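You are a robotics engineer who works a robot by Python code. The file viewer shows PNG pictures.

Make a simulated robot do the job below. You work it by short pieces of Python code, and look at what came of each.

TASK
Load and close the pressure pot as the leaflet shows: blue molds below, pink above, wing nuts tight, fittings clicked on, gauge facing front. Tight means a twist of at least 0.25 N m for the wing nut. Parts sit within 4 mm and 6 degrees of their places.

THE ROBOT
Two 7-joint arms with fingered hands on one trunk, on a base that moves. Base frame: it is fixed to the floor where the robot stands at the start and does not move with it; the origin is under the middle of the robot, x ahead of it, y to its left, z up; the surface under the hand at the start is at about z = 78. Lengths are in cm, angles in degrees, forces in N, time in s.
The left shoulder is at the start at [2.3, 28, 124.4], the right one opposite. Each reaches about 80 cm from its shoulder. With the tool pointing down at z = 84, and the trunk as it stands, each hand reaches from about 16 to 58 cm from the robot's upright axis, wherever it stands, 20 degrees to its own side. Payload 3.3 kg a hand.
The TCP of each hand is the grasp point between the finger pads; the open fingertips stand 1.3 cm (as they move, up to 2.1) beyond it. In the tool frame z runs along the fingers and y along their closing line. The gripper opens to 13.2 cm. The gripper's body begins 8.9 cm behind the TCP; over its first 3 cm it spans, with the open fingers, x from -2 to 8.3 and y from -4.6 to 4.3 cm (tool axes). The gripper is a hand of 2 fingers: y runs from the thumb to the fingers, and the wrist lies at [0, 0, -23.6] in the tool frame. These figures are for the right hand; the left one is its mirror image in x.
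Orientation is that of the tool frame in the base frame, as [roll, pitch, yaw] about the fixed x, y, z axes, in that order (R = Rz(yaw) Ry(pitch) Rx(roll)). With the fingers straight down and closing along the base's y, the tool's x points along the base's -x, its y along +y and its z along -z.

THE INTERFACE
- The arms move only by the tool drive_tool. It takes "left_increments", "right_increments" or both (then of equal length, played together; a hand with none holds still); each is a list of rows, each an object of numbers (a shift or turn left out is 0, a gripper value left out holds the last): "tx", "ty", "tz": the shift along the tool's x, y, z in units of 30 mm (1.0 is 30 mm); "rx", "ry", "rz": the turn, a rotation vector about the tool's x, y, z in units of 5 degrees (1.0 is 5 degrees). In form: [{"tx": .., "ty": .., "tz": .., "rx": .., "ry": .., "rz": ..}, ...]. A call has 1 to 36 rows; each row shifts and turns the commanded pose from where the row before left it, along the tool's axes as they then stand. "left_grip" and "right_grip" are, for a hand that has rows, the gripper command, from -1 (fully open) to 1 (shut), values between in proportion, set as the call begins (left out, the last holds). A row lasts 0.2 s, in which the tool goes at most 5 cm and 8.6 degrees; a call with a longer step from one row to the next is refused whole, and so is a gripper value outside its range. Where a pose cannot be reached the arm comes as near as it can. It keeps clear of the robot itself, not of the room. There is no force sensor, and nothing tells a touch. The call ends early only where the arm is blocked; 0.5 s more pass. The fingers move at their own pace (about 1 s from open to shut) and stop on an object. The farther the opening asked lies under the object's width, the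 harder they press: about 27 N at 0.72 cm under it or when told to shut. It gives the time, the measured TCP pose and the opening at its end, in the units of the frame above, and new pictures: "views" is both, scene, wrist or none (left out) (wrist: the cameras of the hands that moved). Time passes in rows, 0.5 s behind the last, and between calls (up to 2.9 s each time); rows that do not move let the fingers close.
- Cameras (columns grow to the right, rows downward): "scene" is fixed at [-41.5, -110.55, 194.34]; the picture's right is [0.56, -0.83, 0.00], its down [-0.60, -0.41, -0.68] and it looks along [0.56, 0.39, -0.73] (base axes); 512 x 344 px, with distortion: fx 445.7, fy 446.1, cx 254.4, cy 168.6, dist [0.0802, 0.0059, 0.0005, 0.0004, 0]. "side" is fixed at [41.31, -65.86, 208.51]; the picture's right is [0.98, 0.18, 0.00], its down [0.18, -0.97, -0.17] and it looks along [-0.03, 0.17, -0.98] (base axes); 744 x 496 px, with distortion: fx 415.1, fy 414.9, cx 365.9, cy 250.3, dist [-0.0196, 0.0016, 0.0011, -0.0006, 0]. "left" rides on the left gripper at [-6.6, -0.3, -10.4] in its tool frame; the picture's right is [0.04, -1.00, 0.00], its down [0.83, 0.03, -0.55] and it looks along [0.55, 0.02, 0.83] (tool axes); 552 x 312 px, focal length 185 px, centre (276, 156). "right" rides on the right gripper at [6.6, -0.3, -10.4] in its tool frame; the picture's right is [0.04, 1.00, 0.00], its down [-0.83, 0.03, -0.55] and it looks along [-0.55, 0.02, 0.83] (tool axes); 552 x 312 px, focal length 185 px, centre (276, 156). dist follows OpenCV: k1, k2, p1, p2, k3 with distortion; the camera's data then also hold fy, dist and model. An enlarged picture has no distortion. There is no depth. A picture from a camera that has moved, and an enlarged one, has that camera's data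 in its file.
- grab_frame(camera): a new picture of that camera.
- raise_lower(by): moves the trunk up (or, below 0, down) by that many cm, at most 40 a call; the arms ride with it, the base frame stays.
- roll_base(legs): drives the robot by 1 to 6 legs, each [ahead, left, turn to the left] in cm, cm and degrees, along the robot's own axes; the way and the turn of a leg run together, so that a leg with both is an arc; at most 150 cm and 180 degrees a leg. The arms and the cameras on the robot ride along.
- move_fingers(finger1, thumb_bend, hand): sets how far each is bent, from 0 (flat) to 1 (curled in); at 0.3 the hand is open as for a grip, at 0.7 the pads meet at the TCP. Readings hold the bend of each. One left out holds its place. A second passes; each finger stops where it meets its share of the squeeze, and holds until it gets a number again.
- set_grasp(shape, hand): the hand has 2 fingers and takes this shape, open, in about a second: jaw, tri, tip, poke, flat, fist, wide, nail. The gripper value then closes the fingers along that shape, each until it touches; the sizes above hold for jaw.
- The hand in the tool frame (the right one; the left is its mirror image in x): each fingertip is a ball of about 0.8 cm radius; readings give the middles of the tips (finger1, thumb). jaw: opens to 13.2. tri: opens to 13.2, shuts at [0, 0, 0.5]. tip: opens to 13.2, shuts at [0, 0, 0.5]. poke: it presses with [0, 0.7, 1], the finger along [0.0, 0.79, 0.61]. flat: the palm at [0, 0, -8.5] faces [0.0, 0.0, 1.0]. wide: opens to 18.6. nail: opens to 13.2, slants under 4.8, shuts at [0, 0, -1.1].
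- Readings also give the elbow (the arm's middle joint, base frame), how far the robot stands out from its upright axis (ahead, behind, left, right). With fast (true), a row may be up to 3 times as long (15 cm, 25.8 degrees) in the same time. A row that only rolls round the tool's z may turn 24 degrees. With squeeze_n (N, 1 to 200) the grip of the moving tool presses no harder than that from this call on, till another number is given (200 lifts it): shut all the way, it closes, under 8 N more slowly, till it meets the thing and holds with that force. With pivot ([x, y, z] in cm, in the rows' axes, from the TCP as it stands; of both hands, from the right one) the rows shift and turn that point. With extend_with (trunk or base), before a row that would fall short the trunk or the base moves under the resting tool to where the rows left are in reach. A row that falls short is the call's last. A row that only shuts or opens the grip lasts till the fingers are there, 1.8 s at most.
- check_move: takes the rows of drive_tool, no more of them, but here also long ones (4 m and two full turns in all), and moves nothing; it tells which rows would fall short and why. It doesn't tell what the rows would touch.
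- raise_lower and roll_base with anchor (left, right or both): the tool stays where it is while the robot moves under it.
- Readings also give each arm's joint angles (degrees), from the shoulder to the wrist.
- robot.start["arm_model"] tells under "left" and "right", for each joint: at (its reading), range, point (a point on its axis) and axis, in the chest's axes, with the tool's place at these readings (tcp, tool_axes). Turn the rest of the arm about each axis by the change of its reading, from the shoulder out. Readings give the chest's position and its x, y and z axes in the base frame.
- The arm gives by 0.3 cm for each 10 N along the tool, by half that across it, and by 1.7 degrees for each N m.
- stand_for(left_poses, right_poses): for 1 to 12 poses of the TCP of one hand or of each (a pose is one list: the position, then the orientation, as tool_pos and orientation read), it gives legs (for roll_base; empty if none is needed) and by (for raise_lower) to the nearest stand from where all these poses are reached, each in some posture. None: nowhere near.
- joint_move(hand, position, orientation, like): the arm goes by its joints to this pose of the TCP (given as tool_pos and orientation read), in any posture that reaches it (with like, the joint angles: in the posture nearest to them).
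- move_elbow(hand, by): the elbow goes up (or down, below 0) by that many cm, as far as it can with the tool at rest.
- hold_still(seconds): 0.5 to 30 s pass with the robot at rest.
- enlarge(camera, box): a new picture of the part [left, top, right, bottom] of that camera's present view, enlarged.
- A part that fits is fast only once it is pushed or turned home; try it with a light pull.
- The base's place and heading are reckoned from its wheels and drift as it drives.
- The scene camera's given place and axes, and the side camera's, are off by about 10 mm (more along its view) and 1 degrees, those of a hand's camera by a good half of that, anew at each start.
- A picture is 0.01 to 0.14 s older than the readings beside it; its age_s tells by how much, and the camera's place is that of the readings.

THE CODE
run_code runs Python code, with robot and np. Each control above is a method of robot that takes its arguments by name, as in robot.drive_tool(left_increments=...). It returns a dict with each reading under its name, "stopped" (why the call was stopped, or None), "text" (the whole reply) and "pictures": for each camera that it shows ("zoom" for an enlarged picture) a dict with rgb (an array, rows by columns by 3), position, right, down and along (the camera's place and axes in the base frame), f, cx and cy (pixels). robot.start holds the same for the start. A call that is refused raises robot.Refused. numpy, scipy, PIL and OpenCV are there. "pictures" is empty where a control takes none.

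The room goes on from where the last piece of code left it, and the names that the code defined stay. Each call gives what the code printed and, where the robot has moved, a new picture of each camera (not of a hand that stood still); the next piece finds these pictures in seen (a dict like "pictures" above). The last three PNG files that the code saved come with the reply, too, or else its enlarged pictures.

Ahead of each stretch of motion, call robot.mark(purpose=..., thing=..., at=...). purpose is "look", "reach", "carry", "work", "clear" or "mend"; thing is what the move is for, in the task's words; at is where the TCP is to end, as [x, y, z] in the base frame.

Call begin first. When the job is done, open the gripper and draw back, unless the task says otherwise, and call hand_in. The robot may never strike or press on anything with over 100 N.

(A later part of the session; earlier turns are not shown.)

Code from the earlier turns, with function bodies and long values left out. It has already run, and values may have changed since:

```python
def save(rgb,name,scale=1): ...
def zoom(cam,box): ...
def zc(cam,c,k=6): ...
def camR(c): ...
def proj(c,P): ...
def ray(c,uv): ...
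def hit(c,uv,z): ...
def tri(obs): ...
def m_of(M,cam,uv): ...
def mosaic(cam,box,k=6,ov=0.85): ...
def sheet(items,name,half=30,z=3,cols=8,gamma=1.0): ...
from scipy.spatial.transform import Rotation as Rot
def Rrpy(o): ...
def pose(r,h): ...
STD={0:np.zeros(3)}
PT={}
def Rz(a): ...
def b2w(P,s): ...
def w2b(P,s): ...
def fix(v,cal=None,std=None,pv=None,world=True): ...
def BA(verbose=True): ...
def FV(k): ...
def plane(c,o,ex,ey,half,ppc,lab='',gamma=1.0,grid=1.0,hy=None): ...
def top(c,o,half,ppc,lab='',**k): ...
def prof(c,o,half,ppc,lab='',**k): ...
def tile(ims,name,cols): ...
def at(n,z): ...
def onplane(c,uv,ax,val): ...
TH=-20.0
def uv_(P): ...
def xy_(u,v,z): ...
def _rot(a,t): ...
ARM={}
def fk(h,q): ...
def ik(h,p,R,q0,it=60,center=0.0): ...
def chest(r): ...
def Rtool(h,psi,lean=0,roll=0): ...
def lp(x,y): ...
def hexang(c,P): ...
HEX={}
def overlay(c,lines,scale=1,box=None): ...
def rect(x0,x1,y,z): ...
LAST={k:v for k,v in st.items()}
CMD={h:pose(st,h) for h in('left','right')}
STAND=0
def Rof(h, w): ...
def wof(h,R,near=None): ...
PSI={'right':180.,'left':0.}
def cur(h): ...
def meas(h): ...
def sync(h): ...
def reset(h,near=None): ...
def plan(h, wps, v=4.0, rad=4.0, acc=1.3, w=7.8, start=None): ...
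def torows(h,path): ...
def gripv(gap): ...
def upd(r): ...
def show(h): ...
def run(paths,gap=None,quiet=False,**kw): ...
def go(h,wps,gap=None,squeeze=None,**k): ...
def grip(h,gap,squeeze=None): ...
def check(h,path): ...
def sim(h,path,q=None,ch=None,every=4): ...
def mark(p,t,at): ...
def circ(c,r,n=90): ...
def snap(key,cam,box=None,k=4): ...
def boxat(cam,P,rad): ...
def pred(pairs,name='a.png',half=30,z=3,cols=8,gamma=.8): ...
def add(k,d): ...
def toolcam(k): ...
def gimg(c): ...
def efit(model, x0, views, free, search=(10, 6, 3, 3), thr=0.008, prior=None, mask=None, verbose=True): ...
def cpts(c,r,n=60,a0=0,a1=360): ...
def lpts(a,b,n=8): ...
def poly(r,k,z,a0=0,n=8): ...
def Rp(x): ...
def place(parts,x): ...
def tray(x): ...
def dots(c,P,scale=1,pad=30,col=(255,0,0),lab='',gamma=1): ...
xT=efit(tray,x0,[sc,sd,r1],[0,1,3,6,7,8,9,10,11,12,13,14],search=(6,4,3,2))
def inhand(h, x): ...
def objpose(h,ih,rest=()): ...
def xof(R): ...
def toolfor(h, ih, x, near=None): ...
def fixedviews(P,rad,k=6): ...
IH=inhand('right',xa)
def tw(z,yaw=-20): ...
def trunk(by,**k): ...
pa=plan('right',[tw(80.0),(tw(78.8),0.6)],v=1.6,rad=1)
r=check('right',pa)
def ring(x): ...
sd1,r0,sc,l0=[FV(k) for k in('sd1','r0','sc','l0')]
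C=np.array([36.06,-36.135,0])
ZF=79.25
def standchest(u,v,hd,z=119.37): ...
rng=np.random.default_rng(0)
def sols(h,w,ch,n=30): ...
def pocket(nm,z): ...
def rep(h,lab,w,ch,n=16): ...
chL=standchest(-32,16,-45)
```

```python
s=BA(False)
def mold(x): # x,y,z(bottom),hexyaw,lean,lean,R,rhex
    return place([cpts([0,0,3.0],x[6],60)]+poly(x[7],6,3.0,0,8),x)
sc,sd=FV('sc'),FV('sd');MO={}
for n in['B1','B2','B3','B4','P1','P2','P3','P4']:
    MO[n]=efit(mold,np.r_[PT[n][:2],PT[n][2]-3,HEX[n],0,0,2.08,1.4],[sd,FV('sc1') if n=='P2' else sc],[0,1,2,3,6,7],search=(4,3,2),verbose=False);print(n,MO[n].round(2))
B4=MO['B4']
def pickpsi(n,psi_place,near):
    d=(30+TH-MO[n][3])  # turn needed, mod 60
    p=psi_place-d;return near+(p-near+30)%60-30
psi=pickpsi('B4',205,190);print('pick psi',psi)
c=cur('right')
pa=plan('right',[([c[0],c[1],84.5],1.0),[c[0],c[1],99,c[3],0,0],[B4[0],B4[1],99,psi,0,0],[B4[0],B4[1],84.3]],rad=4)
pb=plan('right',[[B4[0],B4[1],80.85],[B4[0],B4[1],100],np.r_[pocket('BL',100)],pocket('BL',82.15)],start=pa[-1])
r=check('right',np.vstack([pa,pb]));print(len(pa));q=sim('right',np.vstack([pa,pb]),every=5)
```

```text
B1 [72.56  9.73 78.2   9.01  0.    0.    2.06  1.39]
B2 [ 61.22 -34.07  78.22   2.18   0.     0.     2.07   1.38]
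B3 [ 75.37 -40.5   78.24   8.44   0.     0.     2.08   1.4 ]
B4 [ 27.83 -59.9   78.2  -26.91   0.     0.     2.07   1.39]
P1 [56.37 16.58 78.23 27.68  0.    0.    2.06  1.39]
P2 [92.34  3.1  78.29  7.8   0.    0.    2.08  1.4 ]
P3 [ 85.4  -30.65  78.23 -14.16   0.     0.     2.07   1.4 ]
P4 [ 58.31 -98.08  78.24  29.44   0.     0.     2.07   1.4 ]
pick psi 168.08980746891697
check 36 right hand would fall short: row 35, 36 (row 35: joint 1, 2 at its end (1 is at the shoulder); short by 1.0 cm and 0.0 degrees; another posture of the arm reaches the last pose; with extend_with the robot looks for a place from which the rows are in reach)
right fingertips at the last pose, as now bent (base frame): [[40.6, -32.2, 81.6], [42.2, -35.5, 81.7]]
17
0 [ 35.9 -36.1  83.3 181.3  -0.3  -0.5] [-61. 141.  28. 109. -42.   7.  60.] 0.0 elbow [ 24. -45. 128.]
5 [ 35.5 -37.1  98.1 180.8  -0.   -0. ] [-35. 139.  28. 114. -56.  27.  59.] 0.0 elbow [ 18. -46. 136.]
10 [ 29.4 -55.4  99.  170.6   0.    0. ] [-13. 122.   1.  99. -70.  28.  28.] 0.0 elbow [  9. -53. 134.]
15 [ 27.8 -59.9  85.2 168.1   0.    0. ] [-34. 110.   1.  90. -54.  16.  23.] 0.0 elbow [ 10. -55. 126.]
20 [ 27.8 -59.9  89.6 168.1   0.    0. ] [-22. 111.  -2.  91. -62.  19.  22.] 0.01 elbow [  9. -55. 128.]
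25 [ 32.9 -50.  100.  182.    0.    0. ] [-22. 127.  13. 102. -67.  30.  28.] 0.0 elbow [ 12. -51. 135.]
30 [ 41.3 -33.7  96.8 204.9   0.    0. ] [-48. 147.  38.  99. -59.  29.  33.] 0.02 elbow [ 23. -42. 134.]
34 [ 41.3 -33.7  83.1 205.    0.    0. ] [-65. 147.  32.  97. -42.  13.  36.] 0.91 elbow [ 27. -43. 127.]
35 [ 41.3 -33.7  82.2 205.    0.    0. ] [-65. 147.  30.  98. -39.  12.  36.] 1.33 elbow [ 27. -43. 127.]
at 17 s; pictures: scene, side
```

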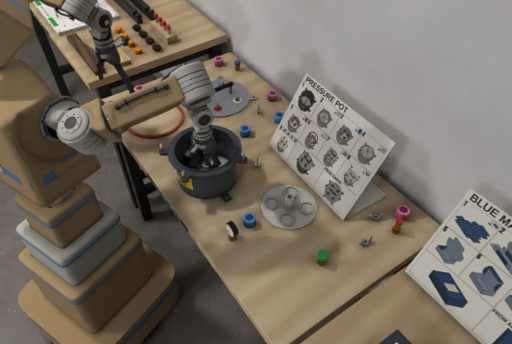

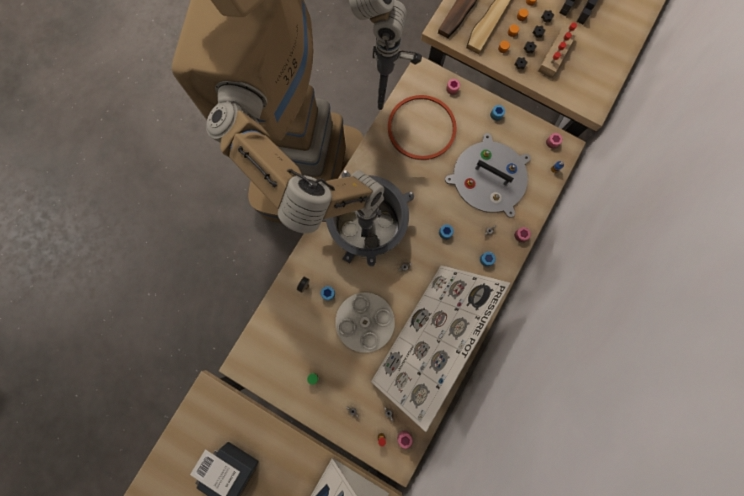

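```python
c=cur('right')
mark('clear','lower tray',[c[0],c[1],99])
run({'right':np.array([c+[0,0,.2,0,0,0],c+[0,0,.4,0,0,0],c+[0,0,.4,0,0,0]])},{'right':5.4})
c=cur('right')
mark('reach','blue mold',[B4[0],B4[1],80.85])
go('right',[([c[0],c[1],85],1.5),[c[0],c[1],99,c[3],0,0],[B4[0],B4[1],99,psi,0,0],[B4[0],B4[1],88.0]],rad=4)
trunk(-4);show('right')
a,b=fixedviews([36,-36,84],11)
xs=efit(tray,np.r_[C[:2],ZF,-20,0,0,xT[6:]],[b],[0,1,3],search=(5,3,2));print('tray',xs[:6].round(2))
r3=snap('_r','right',[184,50,368,206],k=3)
xm=efit(mold,B4,[r3],[0,1,3],search=(12,6,3));print('mold',xm.round(2),B4.round(2))
tile([dots(b,tray(xs)[0],700),dots(r3,mold(xm)[0],700,pad=120)],'a.png',2)
```

```text
right t 18.1 meas [ 35.89 -36.12  82.71 181.6   -0.28  -0.61] err [ 0.01 -0.03 -0.21  0.28  0.02 -0.15] gap 5.45 q [-61.1, 140.6, 27.8, 109.8, -41.9, 6.4, 59.9] elb [24.63, -45.69, 127.99]
right t 21.6 meas [ 27.91 -59.9   87.84 168.2    0.18  -0.14] err [ 0.08  0.   -0.16  0.11  0.18 -0.14] gap 5.36 q [-23.6, 111.7, -4.6, 92.5, -57.9, 18.1, 23.6] elb [9.75, -55.18, 127.68]
chest [1.15, -0.22, 115.39] [0.9991, 0.0001, -0.0413] [-43.5, 32.6]
right t 22.7 meas [ 27.9  -59.94  83.84 168.4   -0.02  -0.1 ] err [0. 0. 0. 0. 0. 0.] gap 5.36 q [-21.4, 110.1, -4.2, 92.8, -59.9, 16.9, 22.6] elb [9.06, -55.38, 123.15]
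efit n [470] med 0.25 inl 0.91
tray [ 36.08 -36.15  79.25 -19.85   0.     0.  ]
efit n [108] med 0.74 inl 0.72
mold [ 27.85 -59.93  78.2  -27.41   0.     0.     2.07   1.39] [ 27.83 -59.9   78.2  -26.91   0.     0.     2.07   1.39]
at 23 s; pictures: scene, right, left, side, a.png
```

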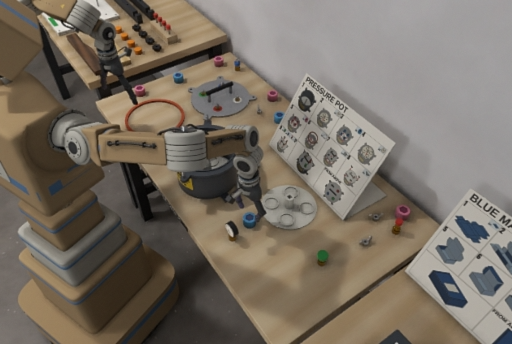

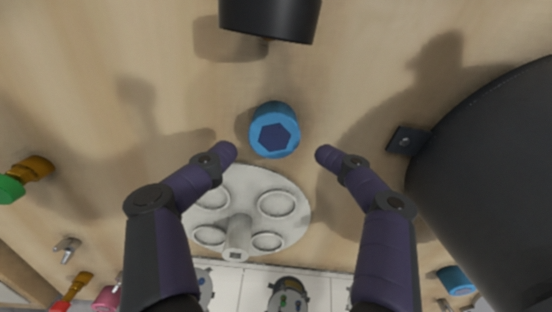

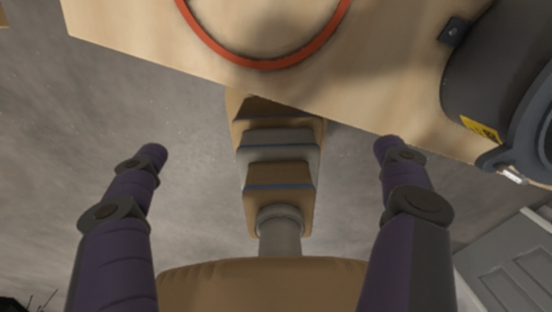

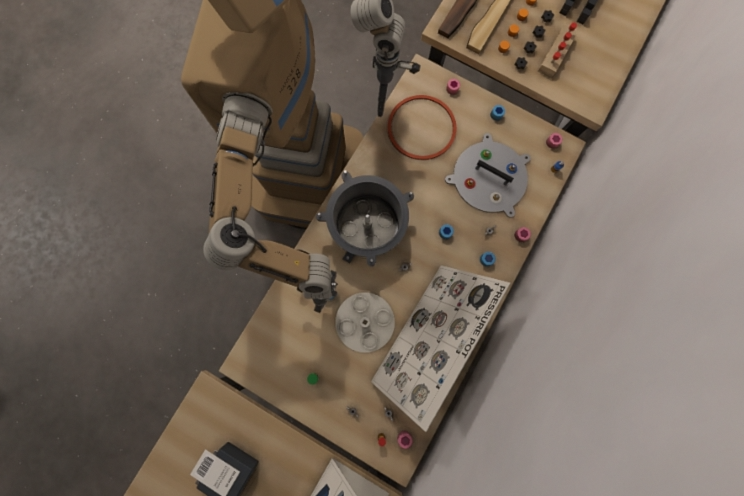

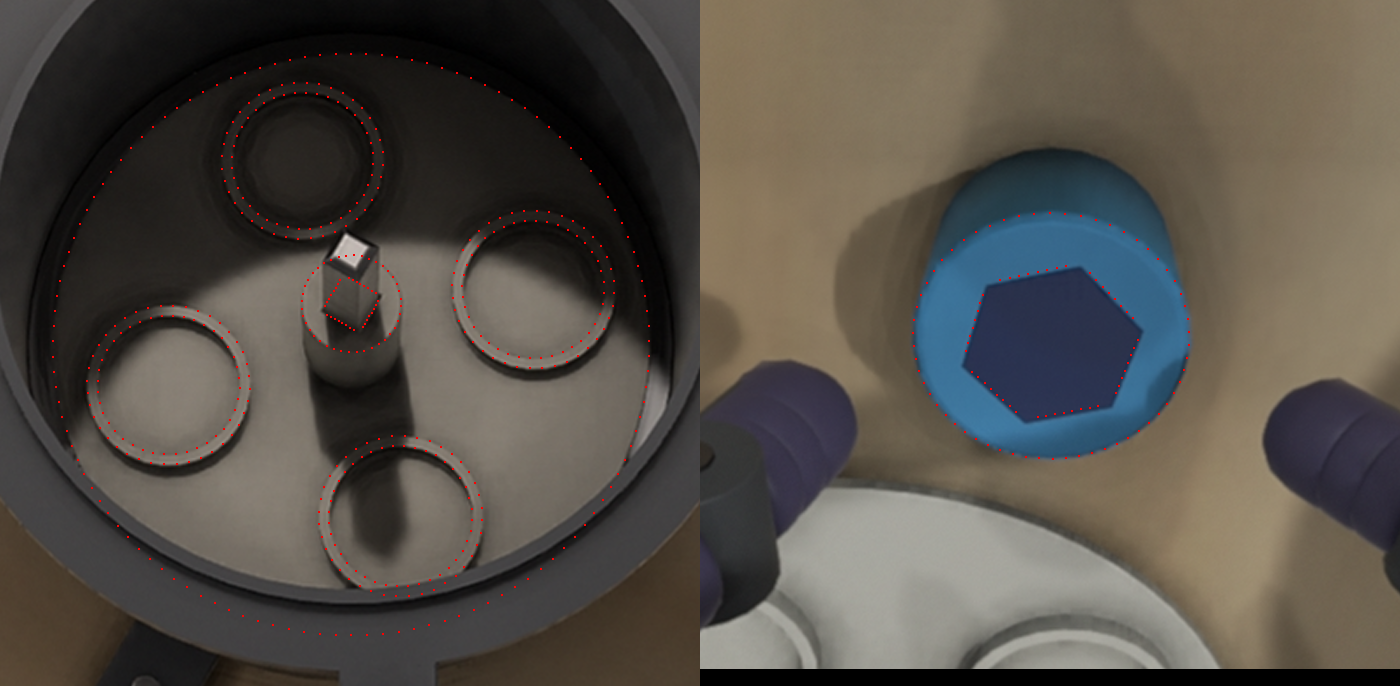

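```python
def mold(x): # x,y,z(bottom),hexyaw,lean,lean,R,rhex,zc
    return place([cpts([0,0,x[8]],x[6],60)]+poly(x[7],6,3.03,0,8),x)
xm=efit(mold,np.r_[B4,2.95],[r3,sc,sd],[0,1,2,3,6,7,8],search=(5,3,2));print(xm.round(2))
MD=xm[6:].copy();TR1=xs.copy()
def pock(xt,nm):
    a=np.radians({'BL':45,'FL':135,'FR':225,'BR':315}[nm]+xt[3]);return np.r_[xt[:2]+5.79*np.array([np.cos(a),np.sin(a)]),xt[2]+0.3]
def heldmold(h,x0,key='_r',free=(0,1,3),save_=None):
    v=snap(key,h,[184,70,368,226],k=3)
    x=efit(mold,np.r_[x0[:6],MD],[v],free,search=(16,8,4,3));return x,v
go('right',[[xm[0],xm[1],80.85,psi,0,0]],v=1.5)
grip('right',0,squeeze=14)
x,v=heldmold('right',xm);print(x.round(2));IH=inhand('right',x);print(IH[0].round(2))
def mw(h,xt,nm,dz,psi,lean=(0,0)):
    # tool waypoint with the mold's foot dz over the pocket floor
    P=w2b(pock(xt,nm)+[0,0,dz],STAND);w=np.r_[psi,lean];R=Rof(h,w);return np.r_[P-R@IH[0],w]
sync('right');c=cur('right');w=mw('right',TR1,'BL',1.3,205)
pa=plan('right',[([c[0],c[1],100.5],3.5),np.r_[w[:2],100.5,w[3:]],(w,2.5)],rad=4)
r=check('right',np.vstack([pa,mw('right',TR1,'BL',0,205)]))
if 'every row' in r['text']:
    mark('carry','blue mold',mw('right',TR1,'BL',0,205));run({'right':pa})
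    x,v=heldmold('right',objpose('right',IH));print(x.round(2),pock(TR1,'BL').round(2))
    v=snap('_r','right',[92,0,460,260],k=3);save(v['rgb'],'a.png')
```

```text
efit n [108, 108, 108] med 0.25 inl 0.97
[ 27.84 -59.93  78.27 -27.26   0.     0.     2.08   1.39   2.92]
right t 23.7 meas [ 28.08 -59.99  80.82 167.8    0.08  -0.12] err [ 0.24 -0.06 -0.03 -0.29  0.08 -0.12] gap 5.36 q [-30.2, 109.0, -0.7, 91.3, -55.2, 15.2, 23.7] elb [10.05, -55.37, 121.79]
right t 25.0 meas [ 28.1  -59.98  80.81 167.9    0.08  -0.12] err [ 0.26 -0.05 -0.04 -0.19  0.08 -0.12] gap 3.72 q [-30.3, 109.0, -0.6, 91.3, -55.2, 15.1, 23.7] elb [10.61, -55.75, 121.69]
 tips [[-0.04, 2.62, 0.51], [-0.03, -2.63, 0.49]] bend [0.59, 0.59]
efit n [108] med 0.23 inl 0.92
[ 27.8  -59.84  78.27 -28.31   0.     0.     2.08   1.39   2.92]
[0.32 0.07 2.54]
check 22 every row is in reach
right fingertips at the last pose, as now bent (base frame): [[40.4, -31.3, 81.6], [42.6, -36.0, 81.7]]
right t 29.6 meas [ 41.67 -33.6   83.36 204.8   -0.13   0.05] err [ 0.03  0.02 -0.03 -0.2  -0.13  0.05] gap 3.74 q [-61.0, 145.3, 40.0, 98.9, -53.5, 16.2, 35.1] elb [26.02, -43.25, 124.25]
efit n [94] med 0.86 inl 0.56
[ 41.52 -33.47  80.82   7.64  -0.27   0.1    2.08   1.39   2.92] [ 41.32 -33.69  79.55]
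at 30 s; pictures: scene, right, side, a.png
```

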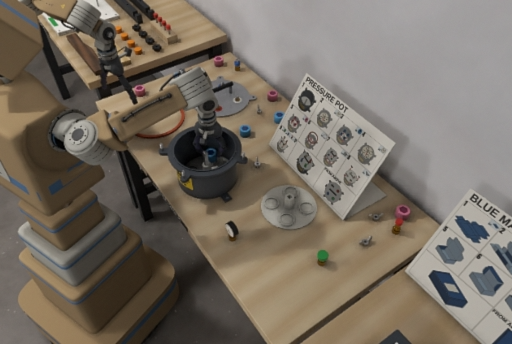

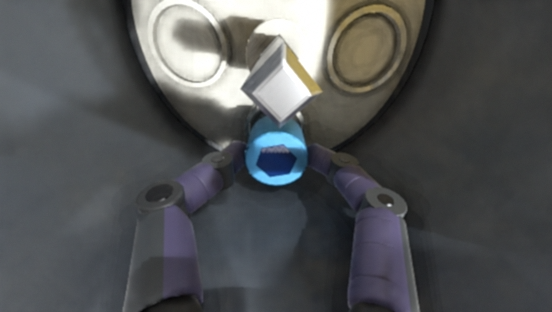

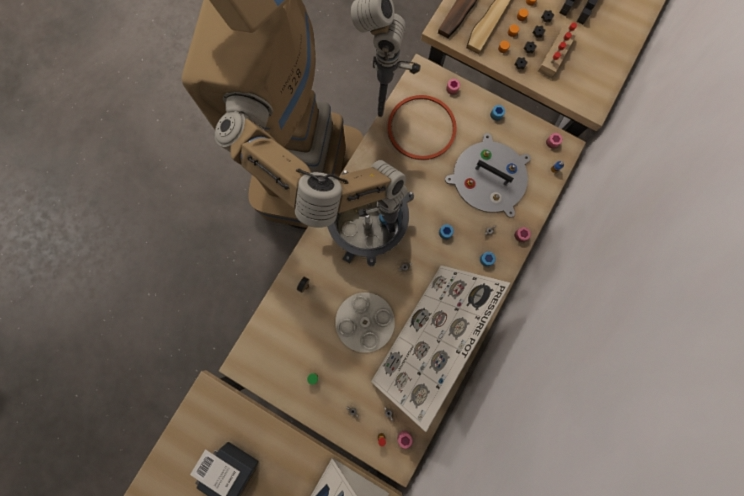

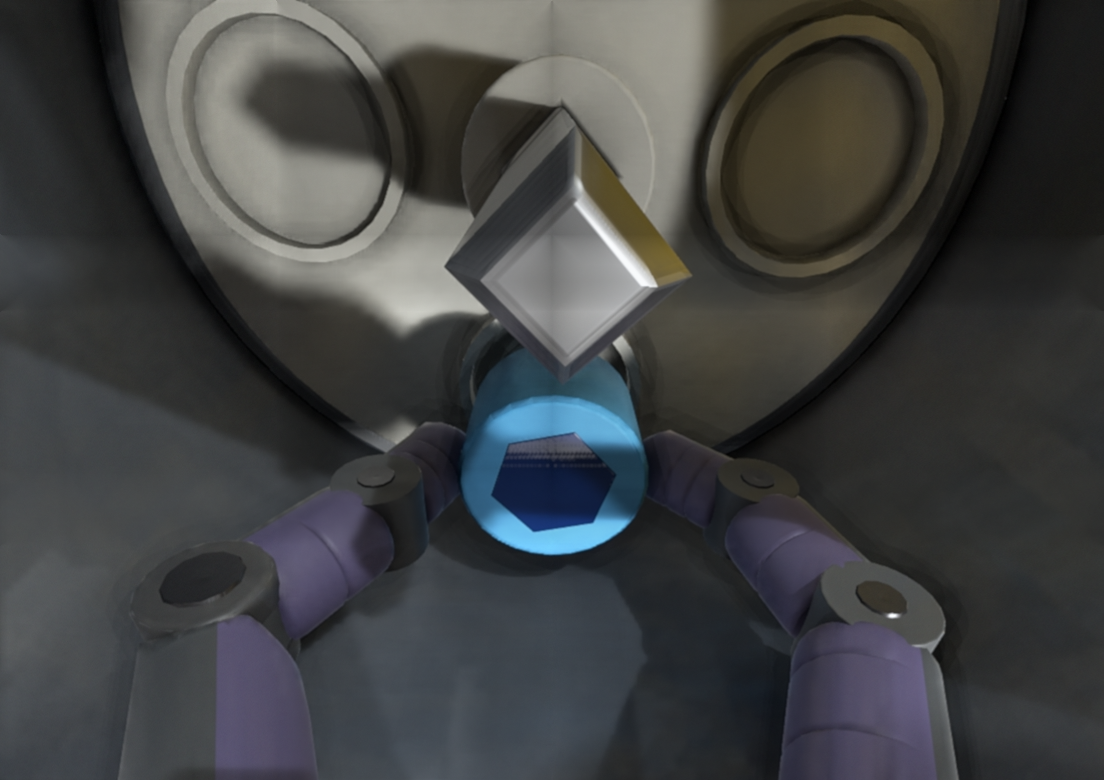

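```python
def moldfull(cam):
    def f(x):
        R=Rp(x);d=R.T@(cam['position']-x[:3]);az=np.degrees(np.arctan2(d[1],d[0]));dd=np.hypot(d[0],d[1]);ha=np.degrees(np.arccos(min(1,2.1/dd)))
        parts=[cpts([0,0,x[8]],x[6],60)]+poly(x[7],6,3.03,0,8)+[cpts([0,0,0.08],2.09,24,az-ha*.8,az+ha*.8)]
        for s in(-1,1):
            a=np.radians(az+s*ha);e=2.1*np.array([np.cos(a),np.sin(a),0]);parts.append(lpts(e,e+[0,0,2.9],10))
        return place(parts,x)
    return f
v=snap('_r','right',[230,100,322,200],k=6)
xe=np.r_[objpose('right',IH),MD]
x=efit(moldfull(v),np.r_[41.5,-33.5,xe[2:]],[v],range(6),search=(16,8,4,3),prior={2:0.05,4:1.,5:1.});print(x.round(2))
b=snap('_sd','side',boxat('side',pock(TR1,'BL')+[0,0,2],3),6)
tile([dots(v,moldfull(v)(x)[0],700,pad=80),dots(b,np.vstack([mold(x)[0],cpts(x[:3],2.1)[0]]),700,pad=30,gamma=.7)],'a.png',2)
v2=FV('_r');v3=snap('_r3','right',[92,0,460,130],k=3)
xs2=efit(tray,TR1,[v3],[0,1,2,3],search=(8,4,3));print(xs2[:6].round(2))
```

```text
efit n [145] med 0.43 inl 0.8
[ 41.47 -33.47  81.01   8.14  -0.81  -0.52   2.08   1.39   2.92]
efit n [263] med 0.48 inl 0.88
[ 36.05 -36.13  79.25 -19.83   0.     0.  ]
at 30 s; pictures: a.png
```

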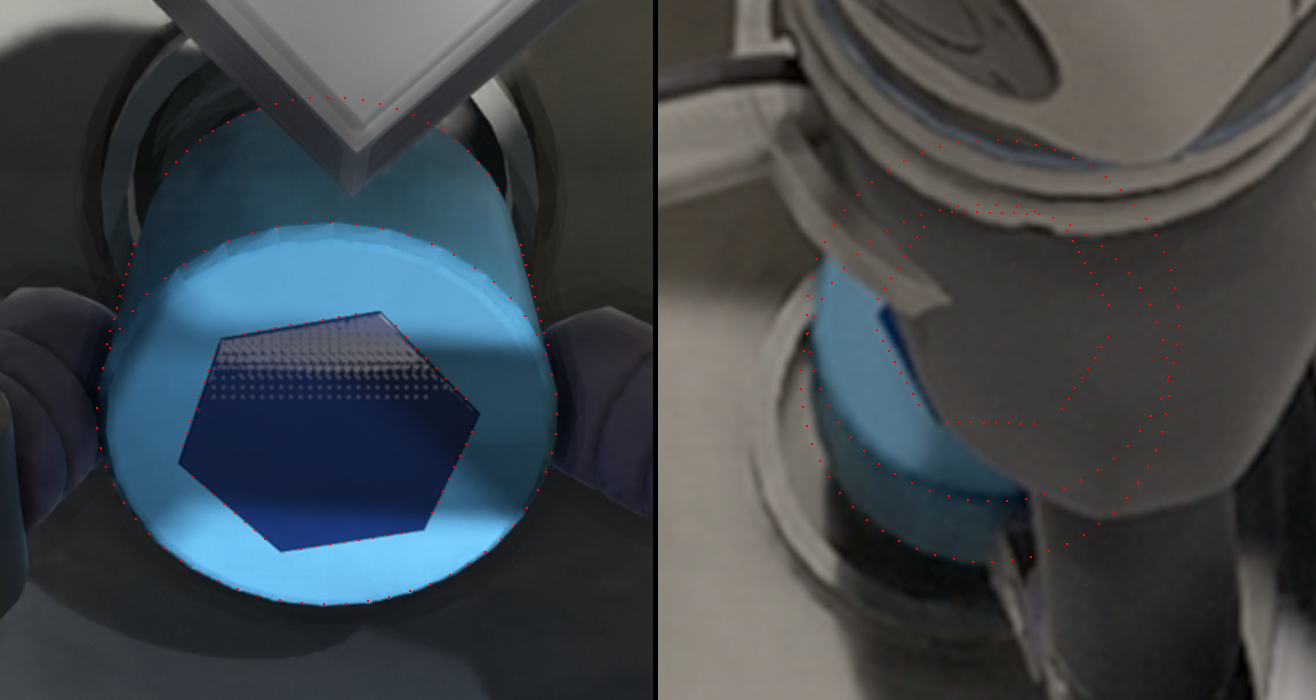

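```python
def msk(c,P,uv):
    if c['name']!='side': return np.ones(len(P),bool)
    col=c['rgb'][np.clip(uv[:,1].astype(int),0,c['rgb'].shape[0]-1),np.clip(uv[:,0].astype(int),0,c['rgb'].shape[1]-1)]
    return (P[:,0]+P[:,1]*0.6<41.5-33.47*0.6-1.0)&(P[:,1]<-33.0)&(P[:,2]>83)
x2=efit(moldfull(v),x,[v,b],range(6),search=(5,3,2),prior={4:1.,5:1.},mask=msk);print(x2.round(2))
IH=inhand('right',x2);print(IH[0].round(2));sync('right')
go('right',[mw('right',TR1,'BL',0.65,205)],v=0.6)
print(objpose('right',IH).round(2),pock(TR1,'BL').round(2))
dots(b,mold(x2)[0],700,pad=30,gamma=.7).save('a.png')
```

```text
efit n [141, 31] med 0.49 inl 0.72
[ 41.47 -33.47  81.01   8.17  -0.79  -0.52   2.08   1.39   2.92]
[0.13 0.2  2.35]
right t 30.3 meas [ 41.42 -33.8   82.61 205.3   -0.22   0.  ] err [-0.11  0.02  0.06  0.3  -0.22  0.  ] gap 3.74 q [-62.0, 144.9, 39.6, 98.9, -52.6, 15.4, 34.4] elb [26.32, -43.3, 124.02]
[ 41.23 -33.67  80.26   8.67  -0.87  -0.57] [ 41.32 -33.69  79.55]
at 30 s; pictures: scene, right, side, a.png
```

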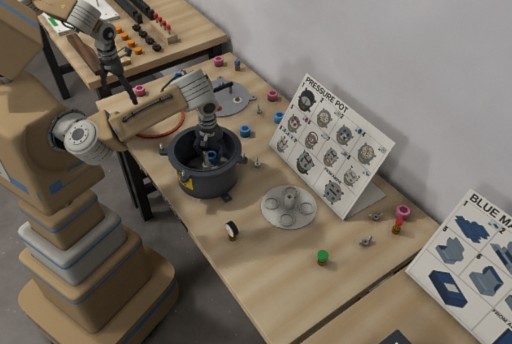

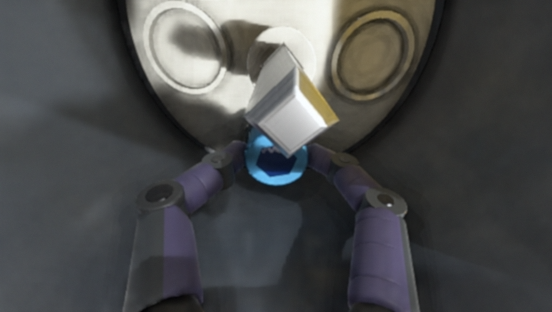

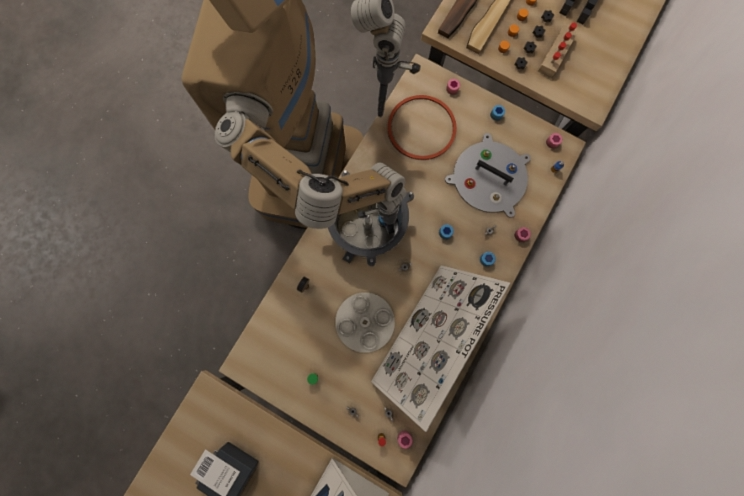

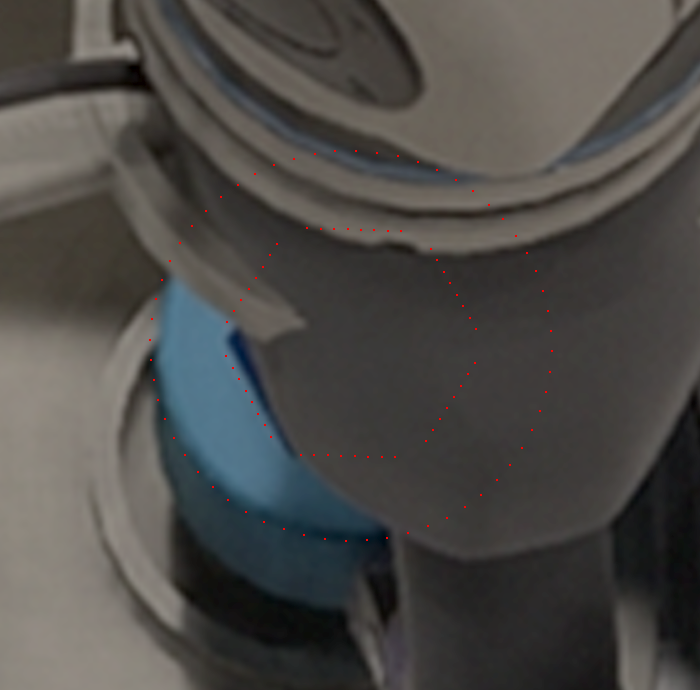

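```python
c=cur('right')
go('right',[c+[0.02,0,-0.72,0,0,0]],v=0.4)
print(objpose('right',IH).round(2))
b=snap('_sd','side',boxat('side',pock(TR1,'BL')+[0,0,2],3),6)
xx=np.r_[pock(TR1,'BL'),8.5,0,0,MD]
v=snap('_r','right',[230,100,322,200],k=6)
tile([dots(b,np.vstack([mold(xx)[0],cpts(xx[:3]+[0,0,.4],2.18)[0]]),700,pad=30,gamma=.7),dots(v,mold(np.r_[objpose('right',IH),MD])[0],700,pad=80)],'a.png',2)
```

```text
right t 31.2 meas [ 41.28 -33.67  82.08 205.3   -0.36   0.05] err [-0.27  0.15  0.25  0.3  -0.36  0.05] gap 3.74 q [-62.9, 145.2, 39.4, 98.4, -52.0, 14.8, 34.3] elb [26.31, -43.16, 123.65]
[ 41.09 -33.55  79.73   8.67  -1.01  -0.52]
at 31 s; pictures: scene, right, side, a.png
```

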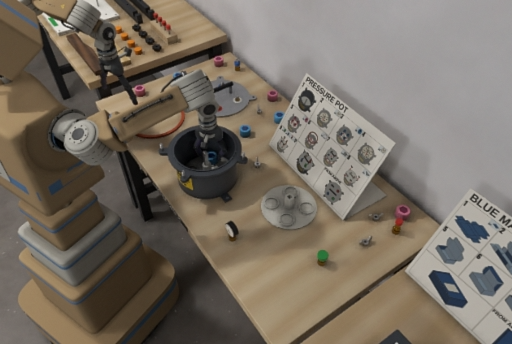

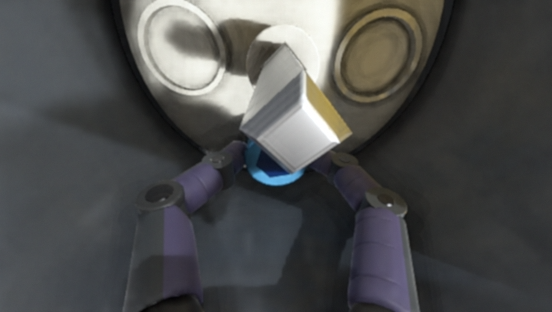

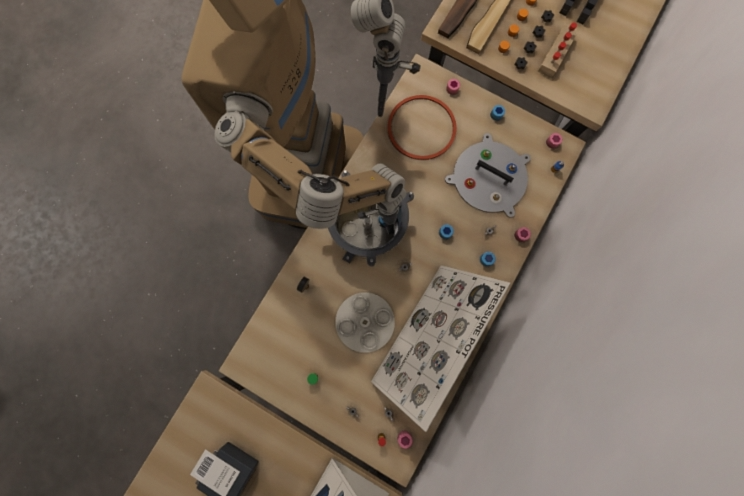

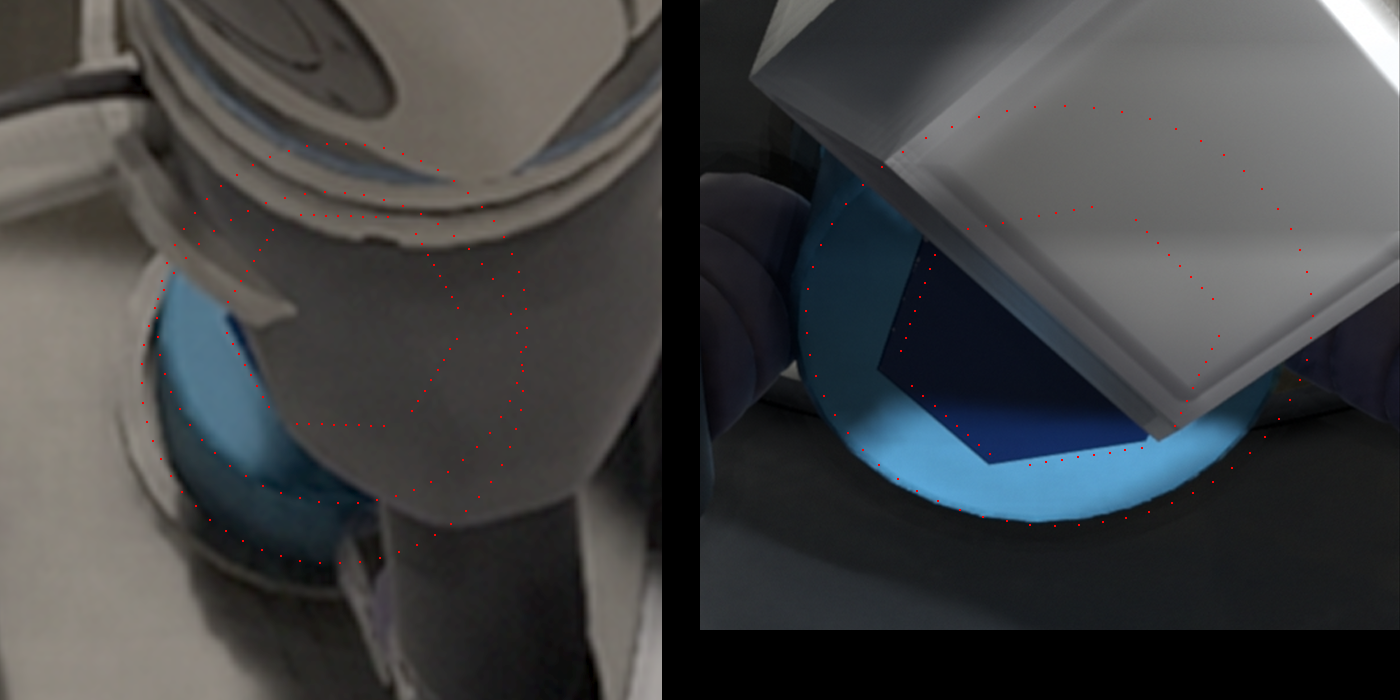

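```python
c=cur('right');m=meas('right')
mark('clear','blue mold',[32,-42,102])
run({'right':np.array([c+[0,0,.1,0,0,0],c+[0,0,.2,0,0,0],c+[0,0,.2,0,0,0]])},{'right':5.2})
c=cur('right');sync('left')
pr=plan('right',[([c[0],c[1],85],1.5),[c[0],c[1],102],[32,-43,102,200,0,0]],rad=4)
pl=plan('left',[[38,36,101,10,0,0]],v=3.5)
r=robot.check_move(left_increments=torows('left',pl)[0]);print(len(pl),len(pr),r['text'])
if 'every row' in r['text']:
    run({'right':pr,'left':pl},{'left':5.6})
b=snap('_sd','side',boxat('side',pock(TR1,'BL')+[0,0,2],4),6)
x=efit(mold,np.r_[pock(TR1,'BL'),8.5,0,0,MD],[b],[0,1,3],search=(5,3,2));print(x.round(2),pock(TR1,'BL'))
dots(b,np.vstack([mold(x)[0],cpts(pock(TR1,'BL')+[0,0,.4],2.49)[0]]),700,pad=30,gamma=.7).save('a.png')
```

```text
right t 32.6 meas [ 41.35 -33.93  82.08 205.3   -0.31  -0.04] err [-0.2  -0.11  0.05  0.3  -0.31 -0.04] gap 5.33 q [-62.7, 145.0, 39.3, 98.6, -52.0, 14.9, 34.3] elb [26.27, -42.98, 123.96]
13 11 every row is in reach
left fingertips at the last pose, as now bent (base frame): [[36.4, 43.4, 100.6], [39.0, 28.7, 100.6]]
right t 36.4 meas [ 31.75 -43.01 102.1  200.4    0.15   0.16] err [-0.25 -0.01  0.1   0.4   0.15  0.16] gap 5.32 q [-12.9, 133.3, 21.8, 113.4, -72.0, 37.9, 23.7] elb [10.84, -48.48, 134.93]
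left t 36.4 meas [ 37.77  36.04 101.03   9.9   -0.25   0.26] err [-0.23  0.04  0.03 -0.1  -0.25  0.26] gap 5.58 q [144.1, 42.6, -131.4, 104.0, -79.0, 33.7, -118.9] elb [18.28, 46.13, 132.15]
efit n [108] med 0.26 inl 0.96
[ 41.38 -33.67  79.55   8.56   0.     0.     2.08   1.39   2.92] [ 41.32494403 -33.69028766  79.55      ]
at 36 s; pictures: scene, right, left, side, a.png
```

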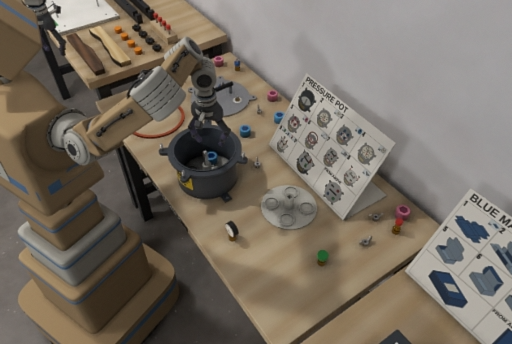

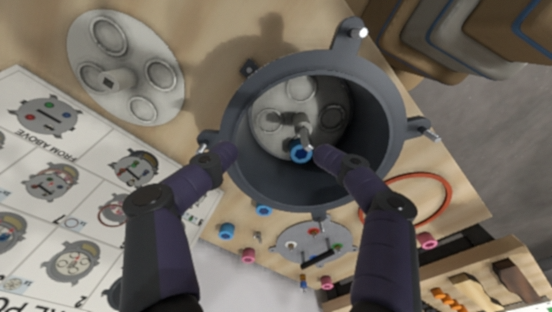

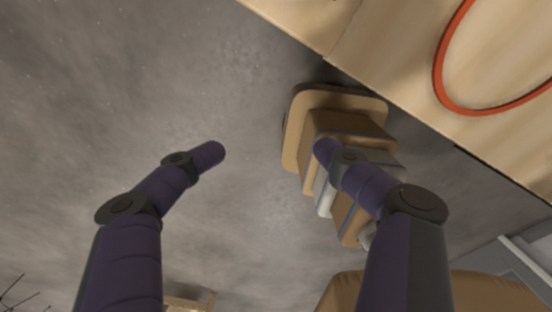

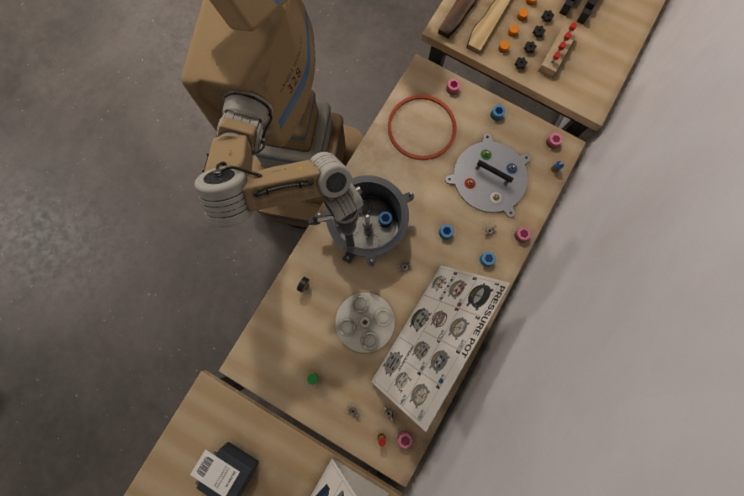

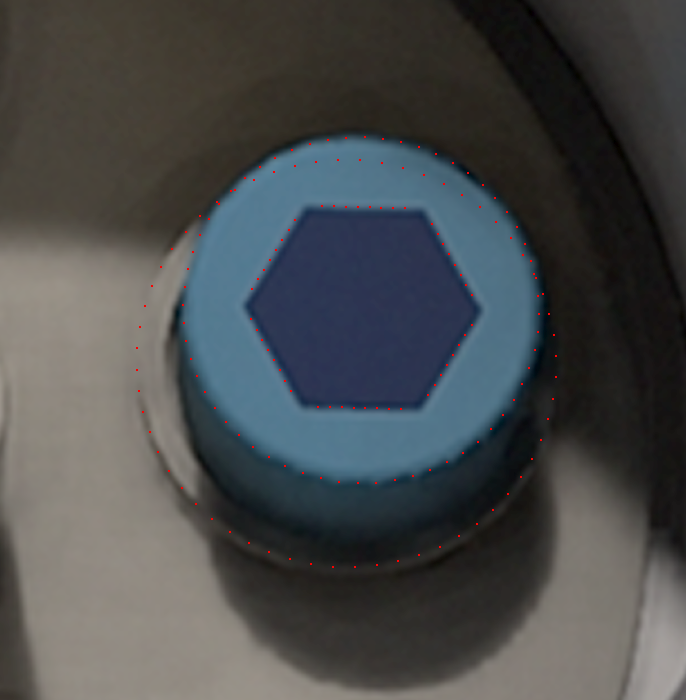

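```python
a=snap('_sc','scene',boxat('scene',pock(TR1,'BL')+[0,0,2],4),6)
r4=snap('r4','right',[60,0,460,312],k=4)
x=efit(mold,x,[a,b],range(6),search=(4,3,2));print('mold 1',x.round(2))
def roll_to(u,v,hd):
    global STAND
    x,y,h=LAST['robot x, y, heading'];P=w2b(xy_(u,v,0),STAND);H=hd+TH-STD[STAND][2];th=np.radians(H-h)
    d=(Rz(-h)@(P-[x,y,0]))[:2]
    Vm=np.eye(2) if abs(th)<1e-4 else np.array([[np.sin(th),-(1-np.cos(th))],[1-np.cos(th),np.sin(th)]])/th
    al=np.linalg.solve(Vm,d);leg=[round(float(al[0]),2),round(float(al[1]),2),round(float(H-h),2)];print('leg',leg,'goal',P.round(2),H)
    r=robot.roll_base(legs=[leg]);upd(r)
    print(r['stopped'],LAST['robot x, y, heading'],uv_(np.r_[LAST['robot x, y, heading'][:2],0]).round(1))
    STD[STAND+1]=STD[STAND].copy();STAND+=1
    for hh in CMD: reset(hh,PSI[hh]+LAST['robot x, y, heading'][2]-h);show(hh)
    return r
if abs(x[2]-79.55)<0.15:
    mark('reach','blue mold',[PT['B3'][0],PT['B3'][1],80.85])
    r=roll_to(-31.5,18,-55);print(r['text'])
pred([('r4',['SFL','SFR','SBL','SBR','T1','B2','B3','P3','N1','P1','Kr','Kw','Kg','Lw','post','P2','cBL'])],half=40,cols=6)
```

```text
efit n [93, 108] med 0.27 inl 0.96
mold 1 [ 41.41 -33.72  79.65   8.42  -0.47   0.56   2.08   1.39   2.92]
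leg [16.36, 1.23, -74.7] goal [12.62 -8.45  0.  ] -75.0
None [12.51, -7.7, -75.1] [-31.9  18.7   0. ]
left t 40.0 meas [ 57.06 -35.15 101.01 -65.3    0.15   0.4 ] err [0. 0. 0. 0. 0. 0.] gap 5.58 q [144.1, 42.7, -131.4, 104.2, -79.0, 33.7, -118.7] elb [61.87, -14.13, 132.32]
right t 40.0 meas [-20.83 -49.72 102.2  125.2    0.28  -0.05] err [0. 0. 0. 0. 0. 0.] gap 5.32 q [-12.7, 133.2, 21.8, 113.6, -72.0, 37.8, 23.7] elb [-31.52, -30.81, 134.62]
time_s: 40.0
left_tool_pos: [57.06, -35.15, 101.01]
left_orientation: [-179.7, 0.3, 114.7]
left_finger_gap: 5.58
left_shape: jaw
left_bend: [0.53, 0.53]
left_fingertips: [[0.02, 3.64, 0.47], [-0.04, -3.61, 0.38]]
left_joint angles: [144.1, 42.7, -131.4, 104.2, -79.0, 33.7, -118.7]
left_elbow: [61.87, -14.13, 132.32]
right_tool_pos: [-20.83, -49.72, 102.2]
right_orientation: [-179.8, -0.2, 125.2]
right_finger_gap: 5.32
right_shape: jaw
right_bend: [0.54, 0.54]
right_fingertips: [[0.02, 3.39, 0.57], [-0.04, -3.38, 0.45]]
right_joint angles: [-12.7, 133.2, 21.8, 113.6, -72.0, 37.8, 23.7]
right_elbow: [-31.52, -30.81, 134.62]
trunk travel left (down, up): [-43.5, 32.6]
robot x, y, heading: [12.51, -7.7, -75.1]
stands out: [46.8, 29.7, 53.8, 56.2]
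chest position: [12.82, -9.1, 115.18]
chest axes: [[0.2558, -0.9658, -0.0414], [0.9667, 0.256, 0.0002], [0.0104, -0.0401, 0.9991]]
at 40 s; pictures: scene, right, left, side, a.png
```

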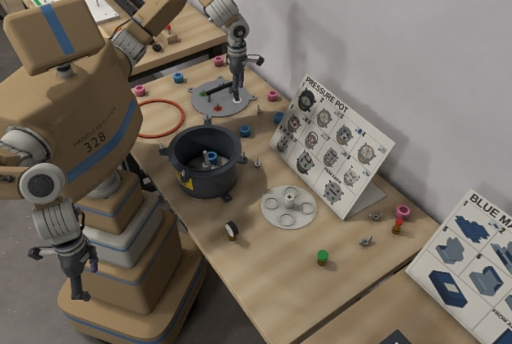

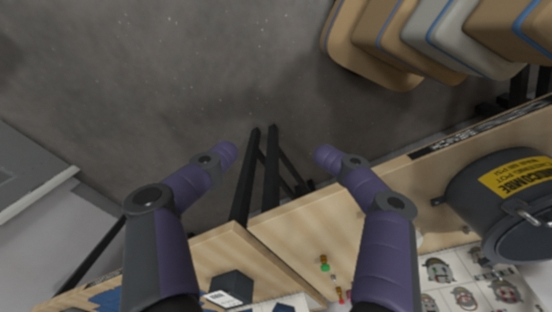

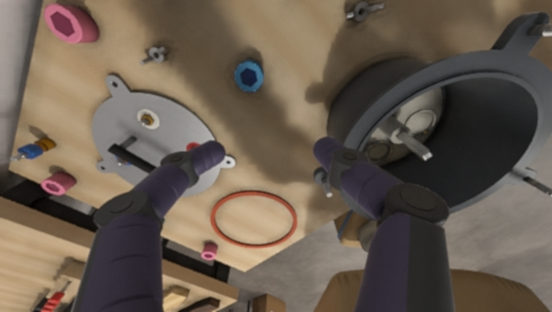

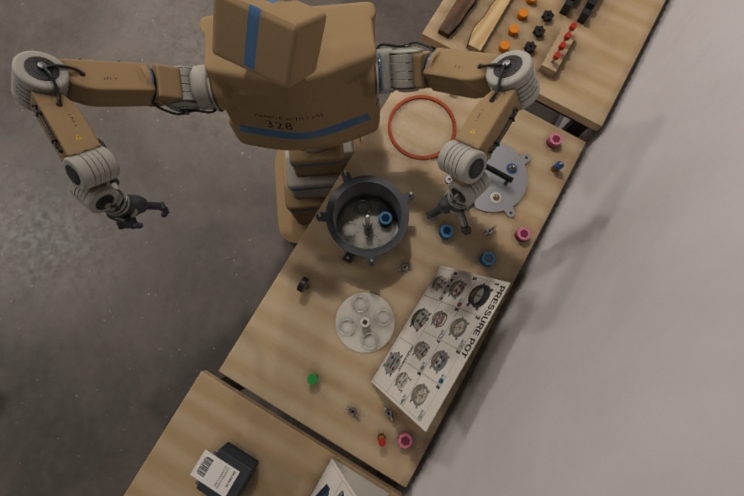

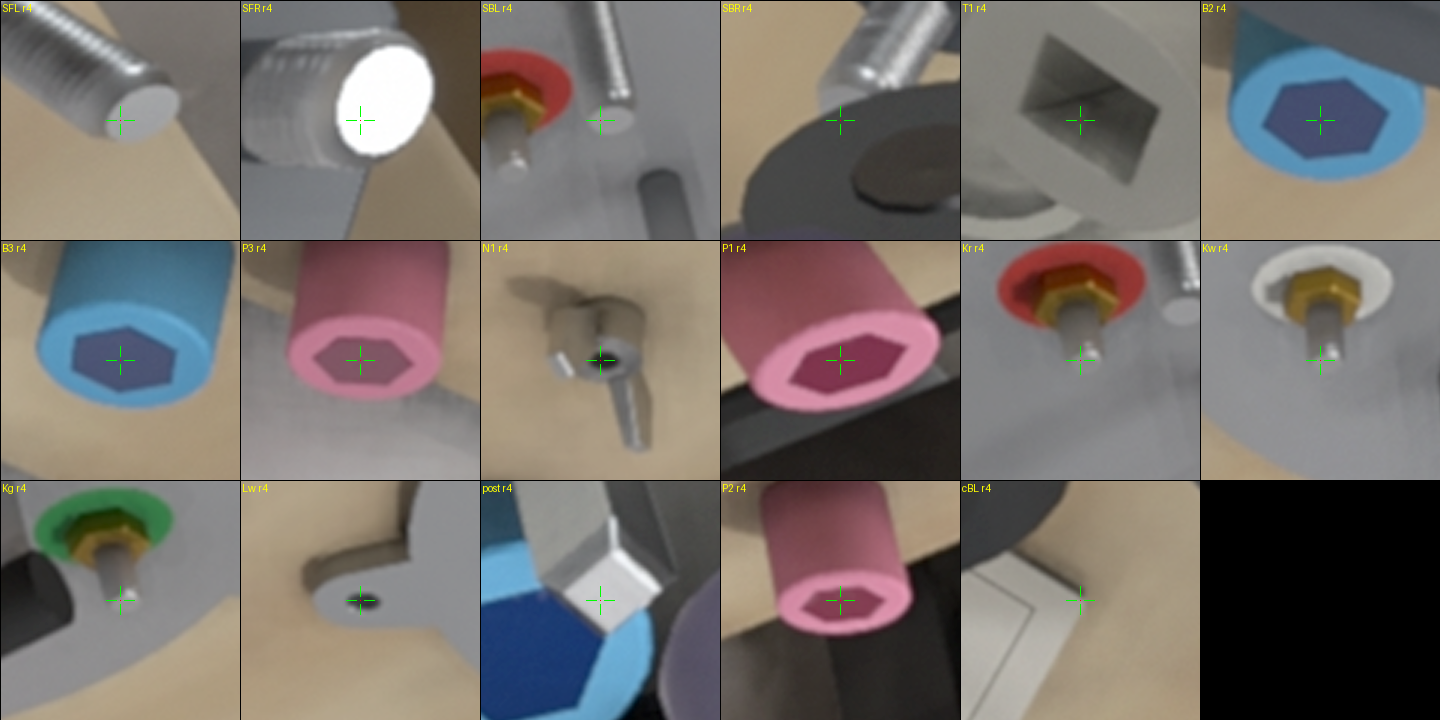

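```python
add('r4',{'SFL':(23,-8),'SFR':(25,-19),'SBL':(11,-1),'T1':(9,-10),'B2':(6,-2),'B3':(4,0),'P3':(3,0),'N1':(4,-1),'P1':(8,4),'Lw':(3,1),'post':(11,-9),'P2':(3,4),'cBL':(2,-4)})
l1=snap('l1','left');r5=snap('r5','right',[276,150,552,312],k=4)
pred([('l1',['SBR','SFR','post','B2','P3','N1','N2','P1','P2','Lr','Lw','Kw','Fb','SBL']),('r5',['SFR','Fg','foot','N4','Fr','SBR'])],half=60,z=2,cols=6)
```

```text
at 40 s; pictures: a.png
```

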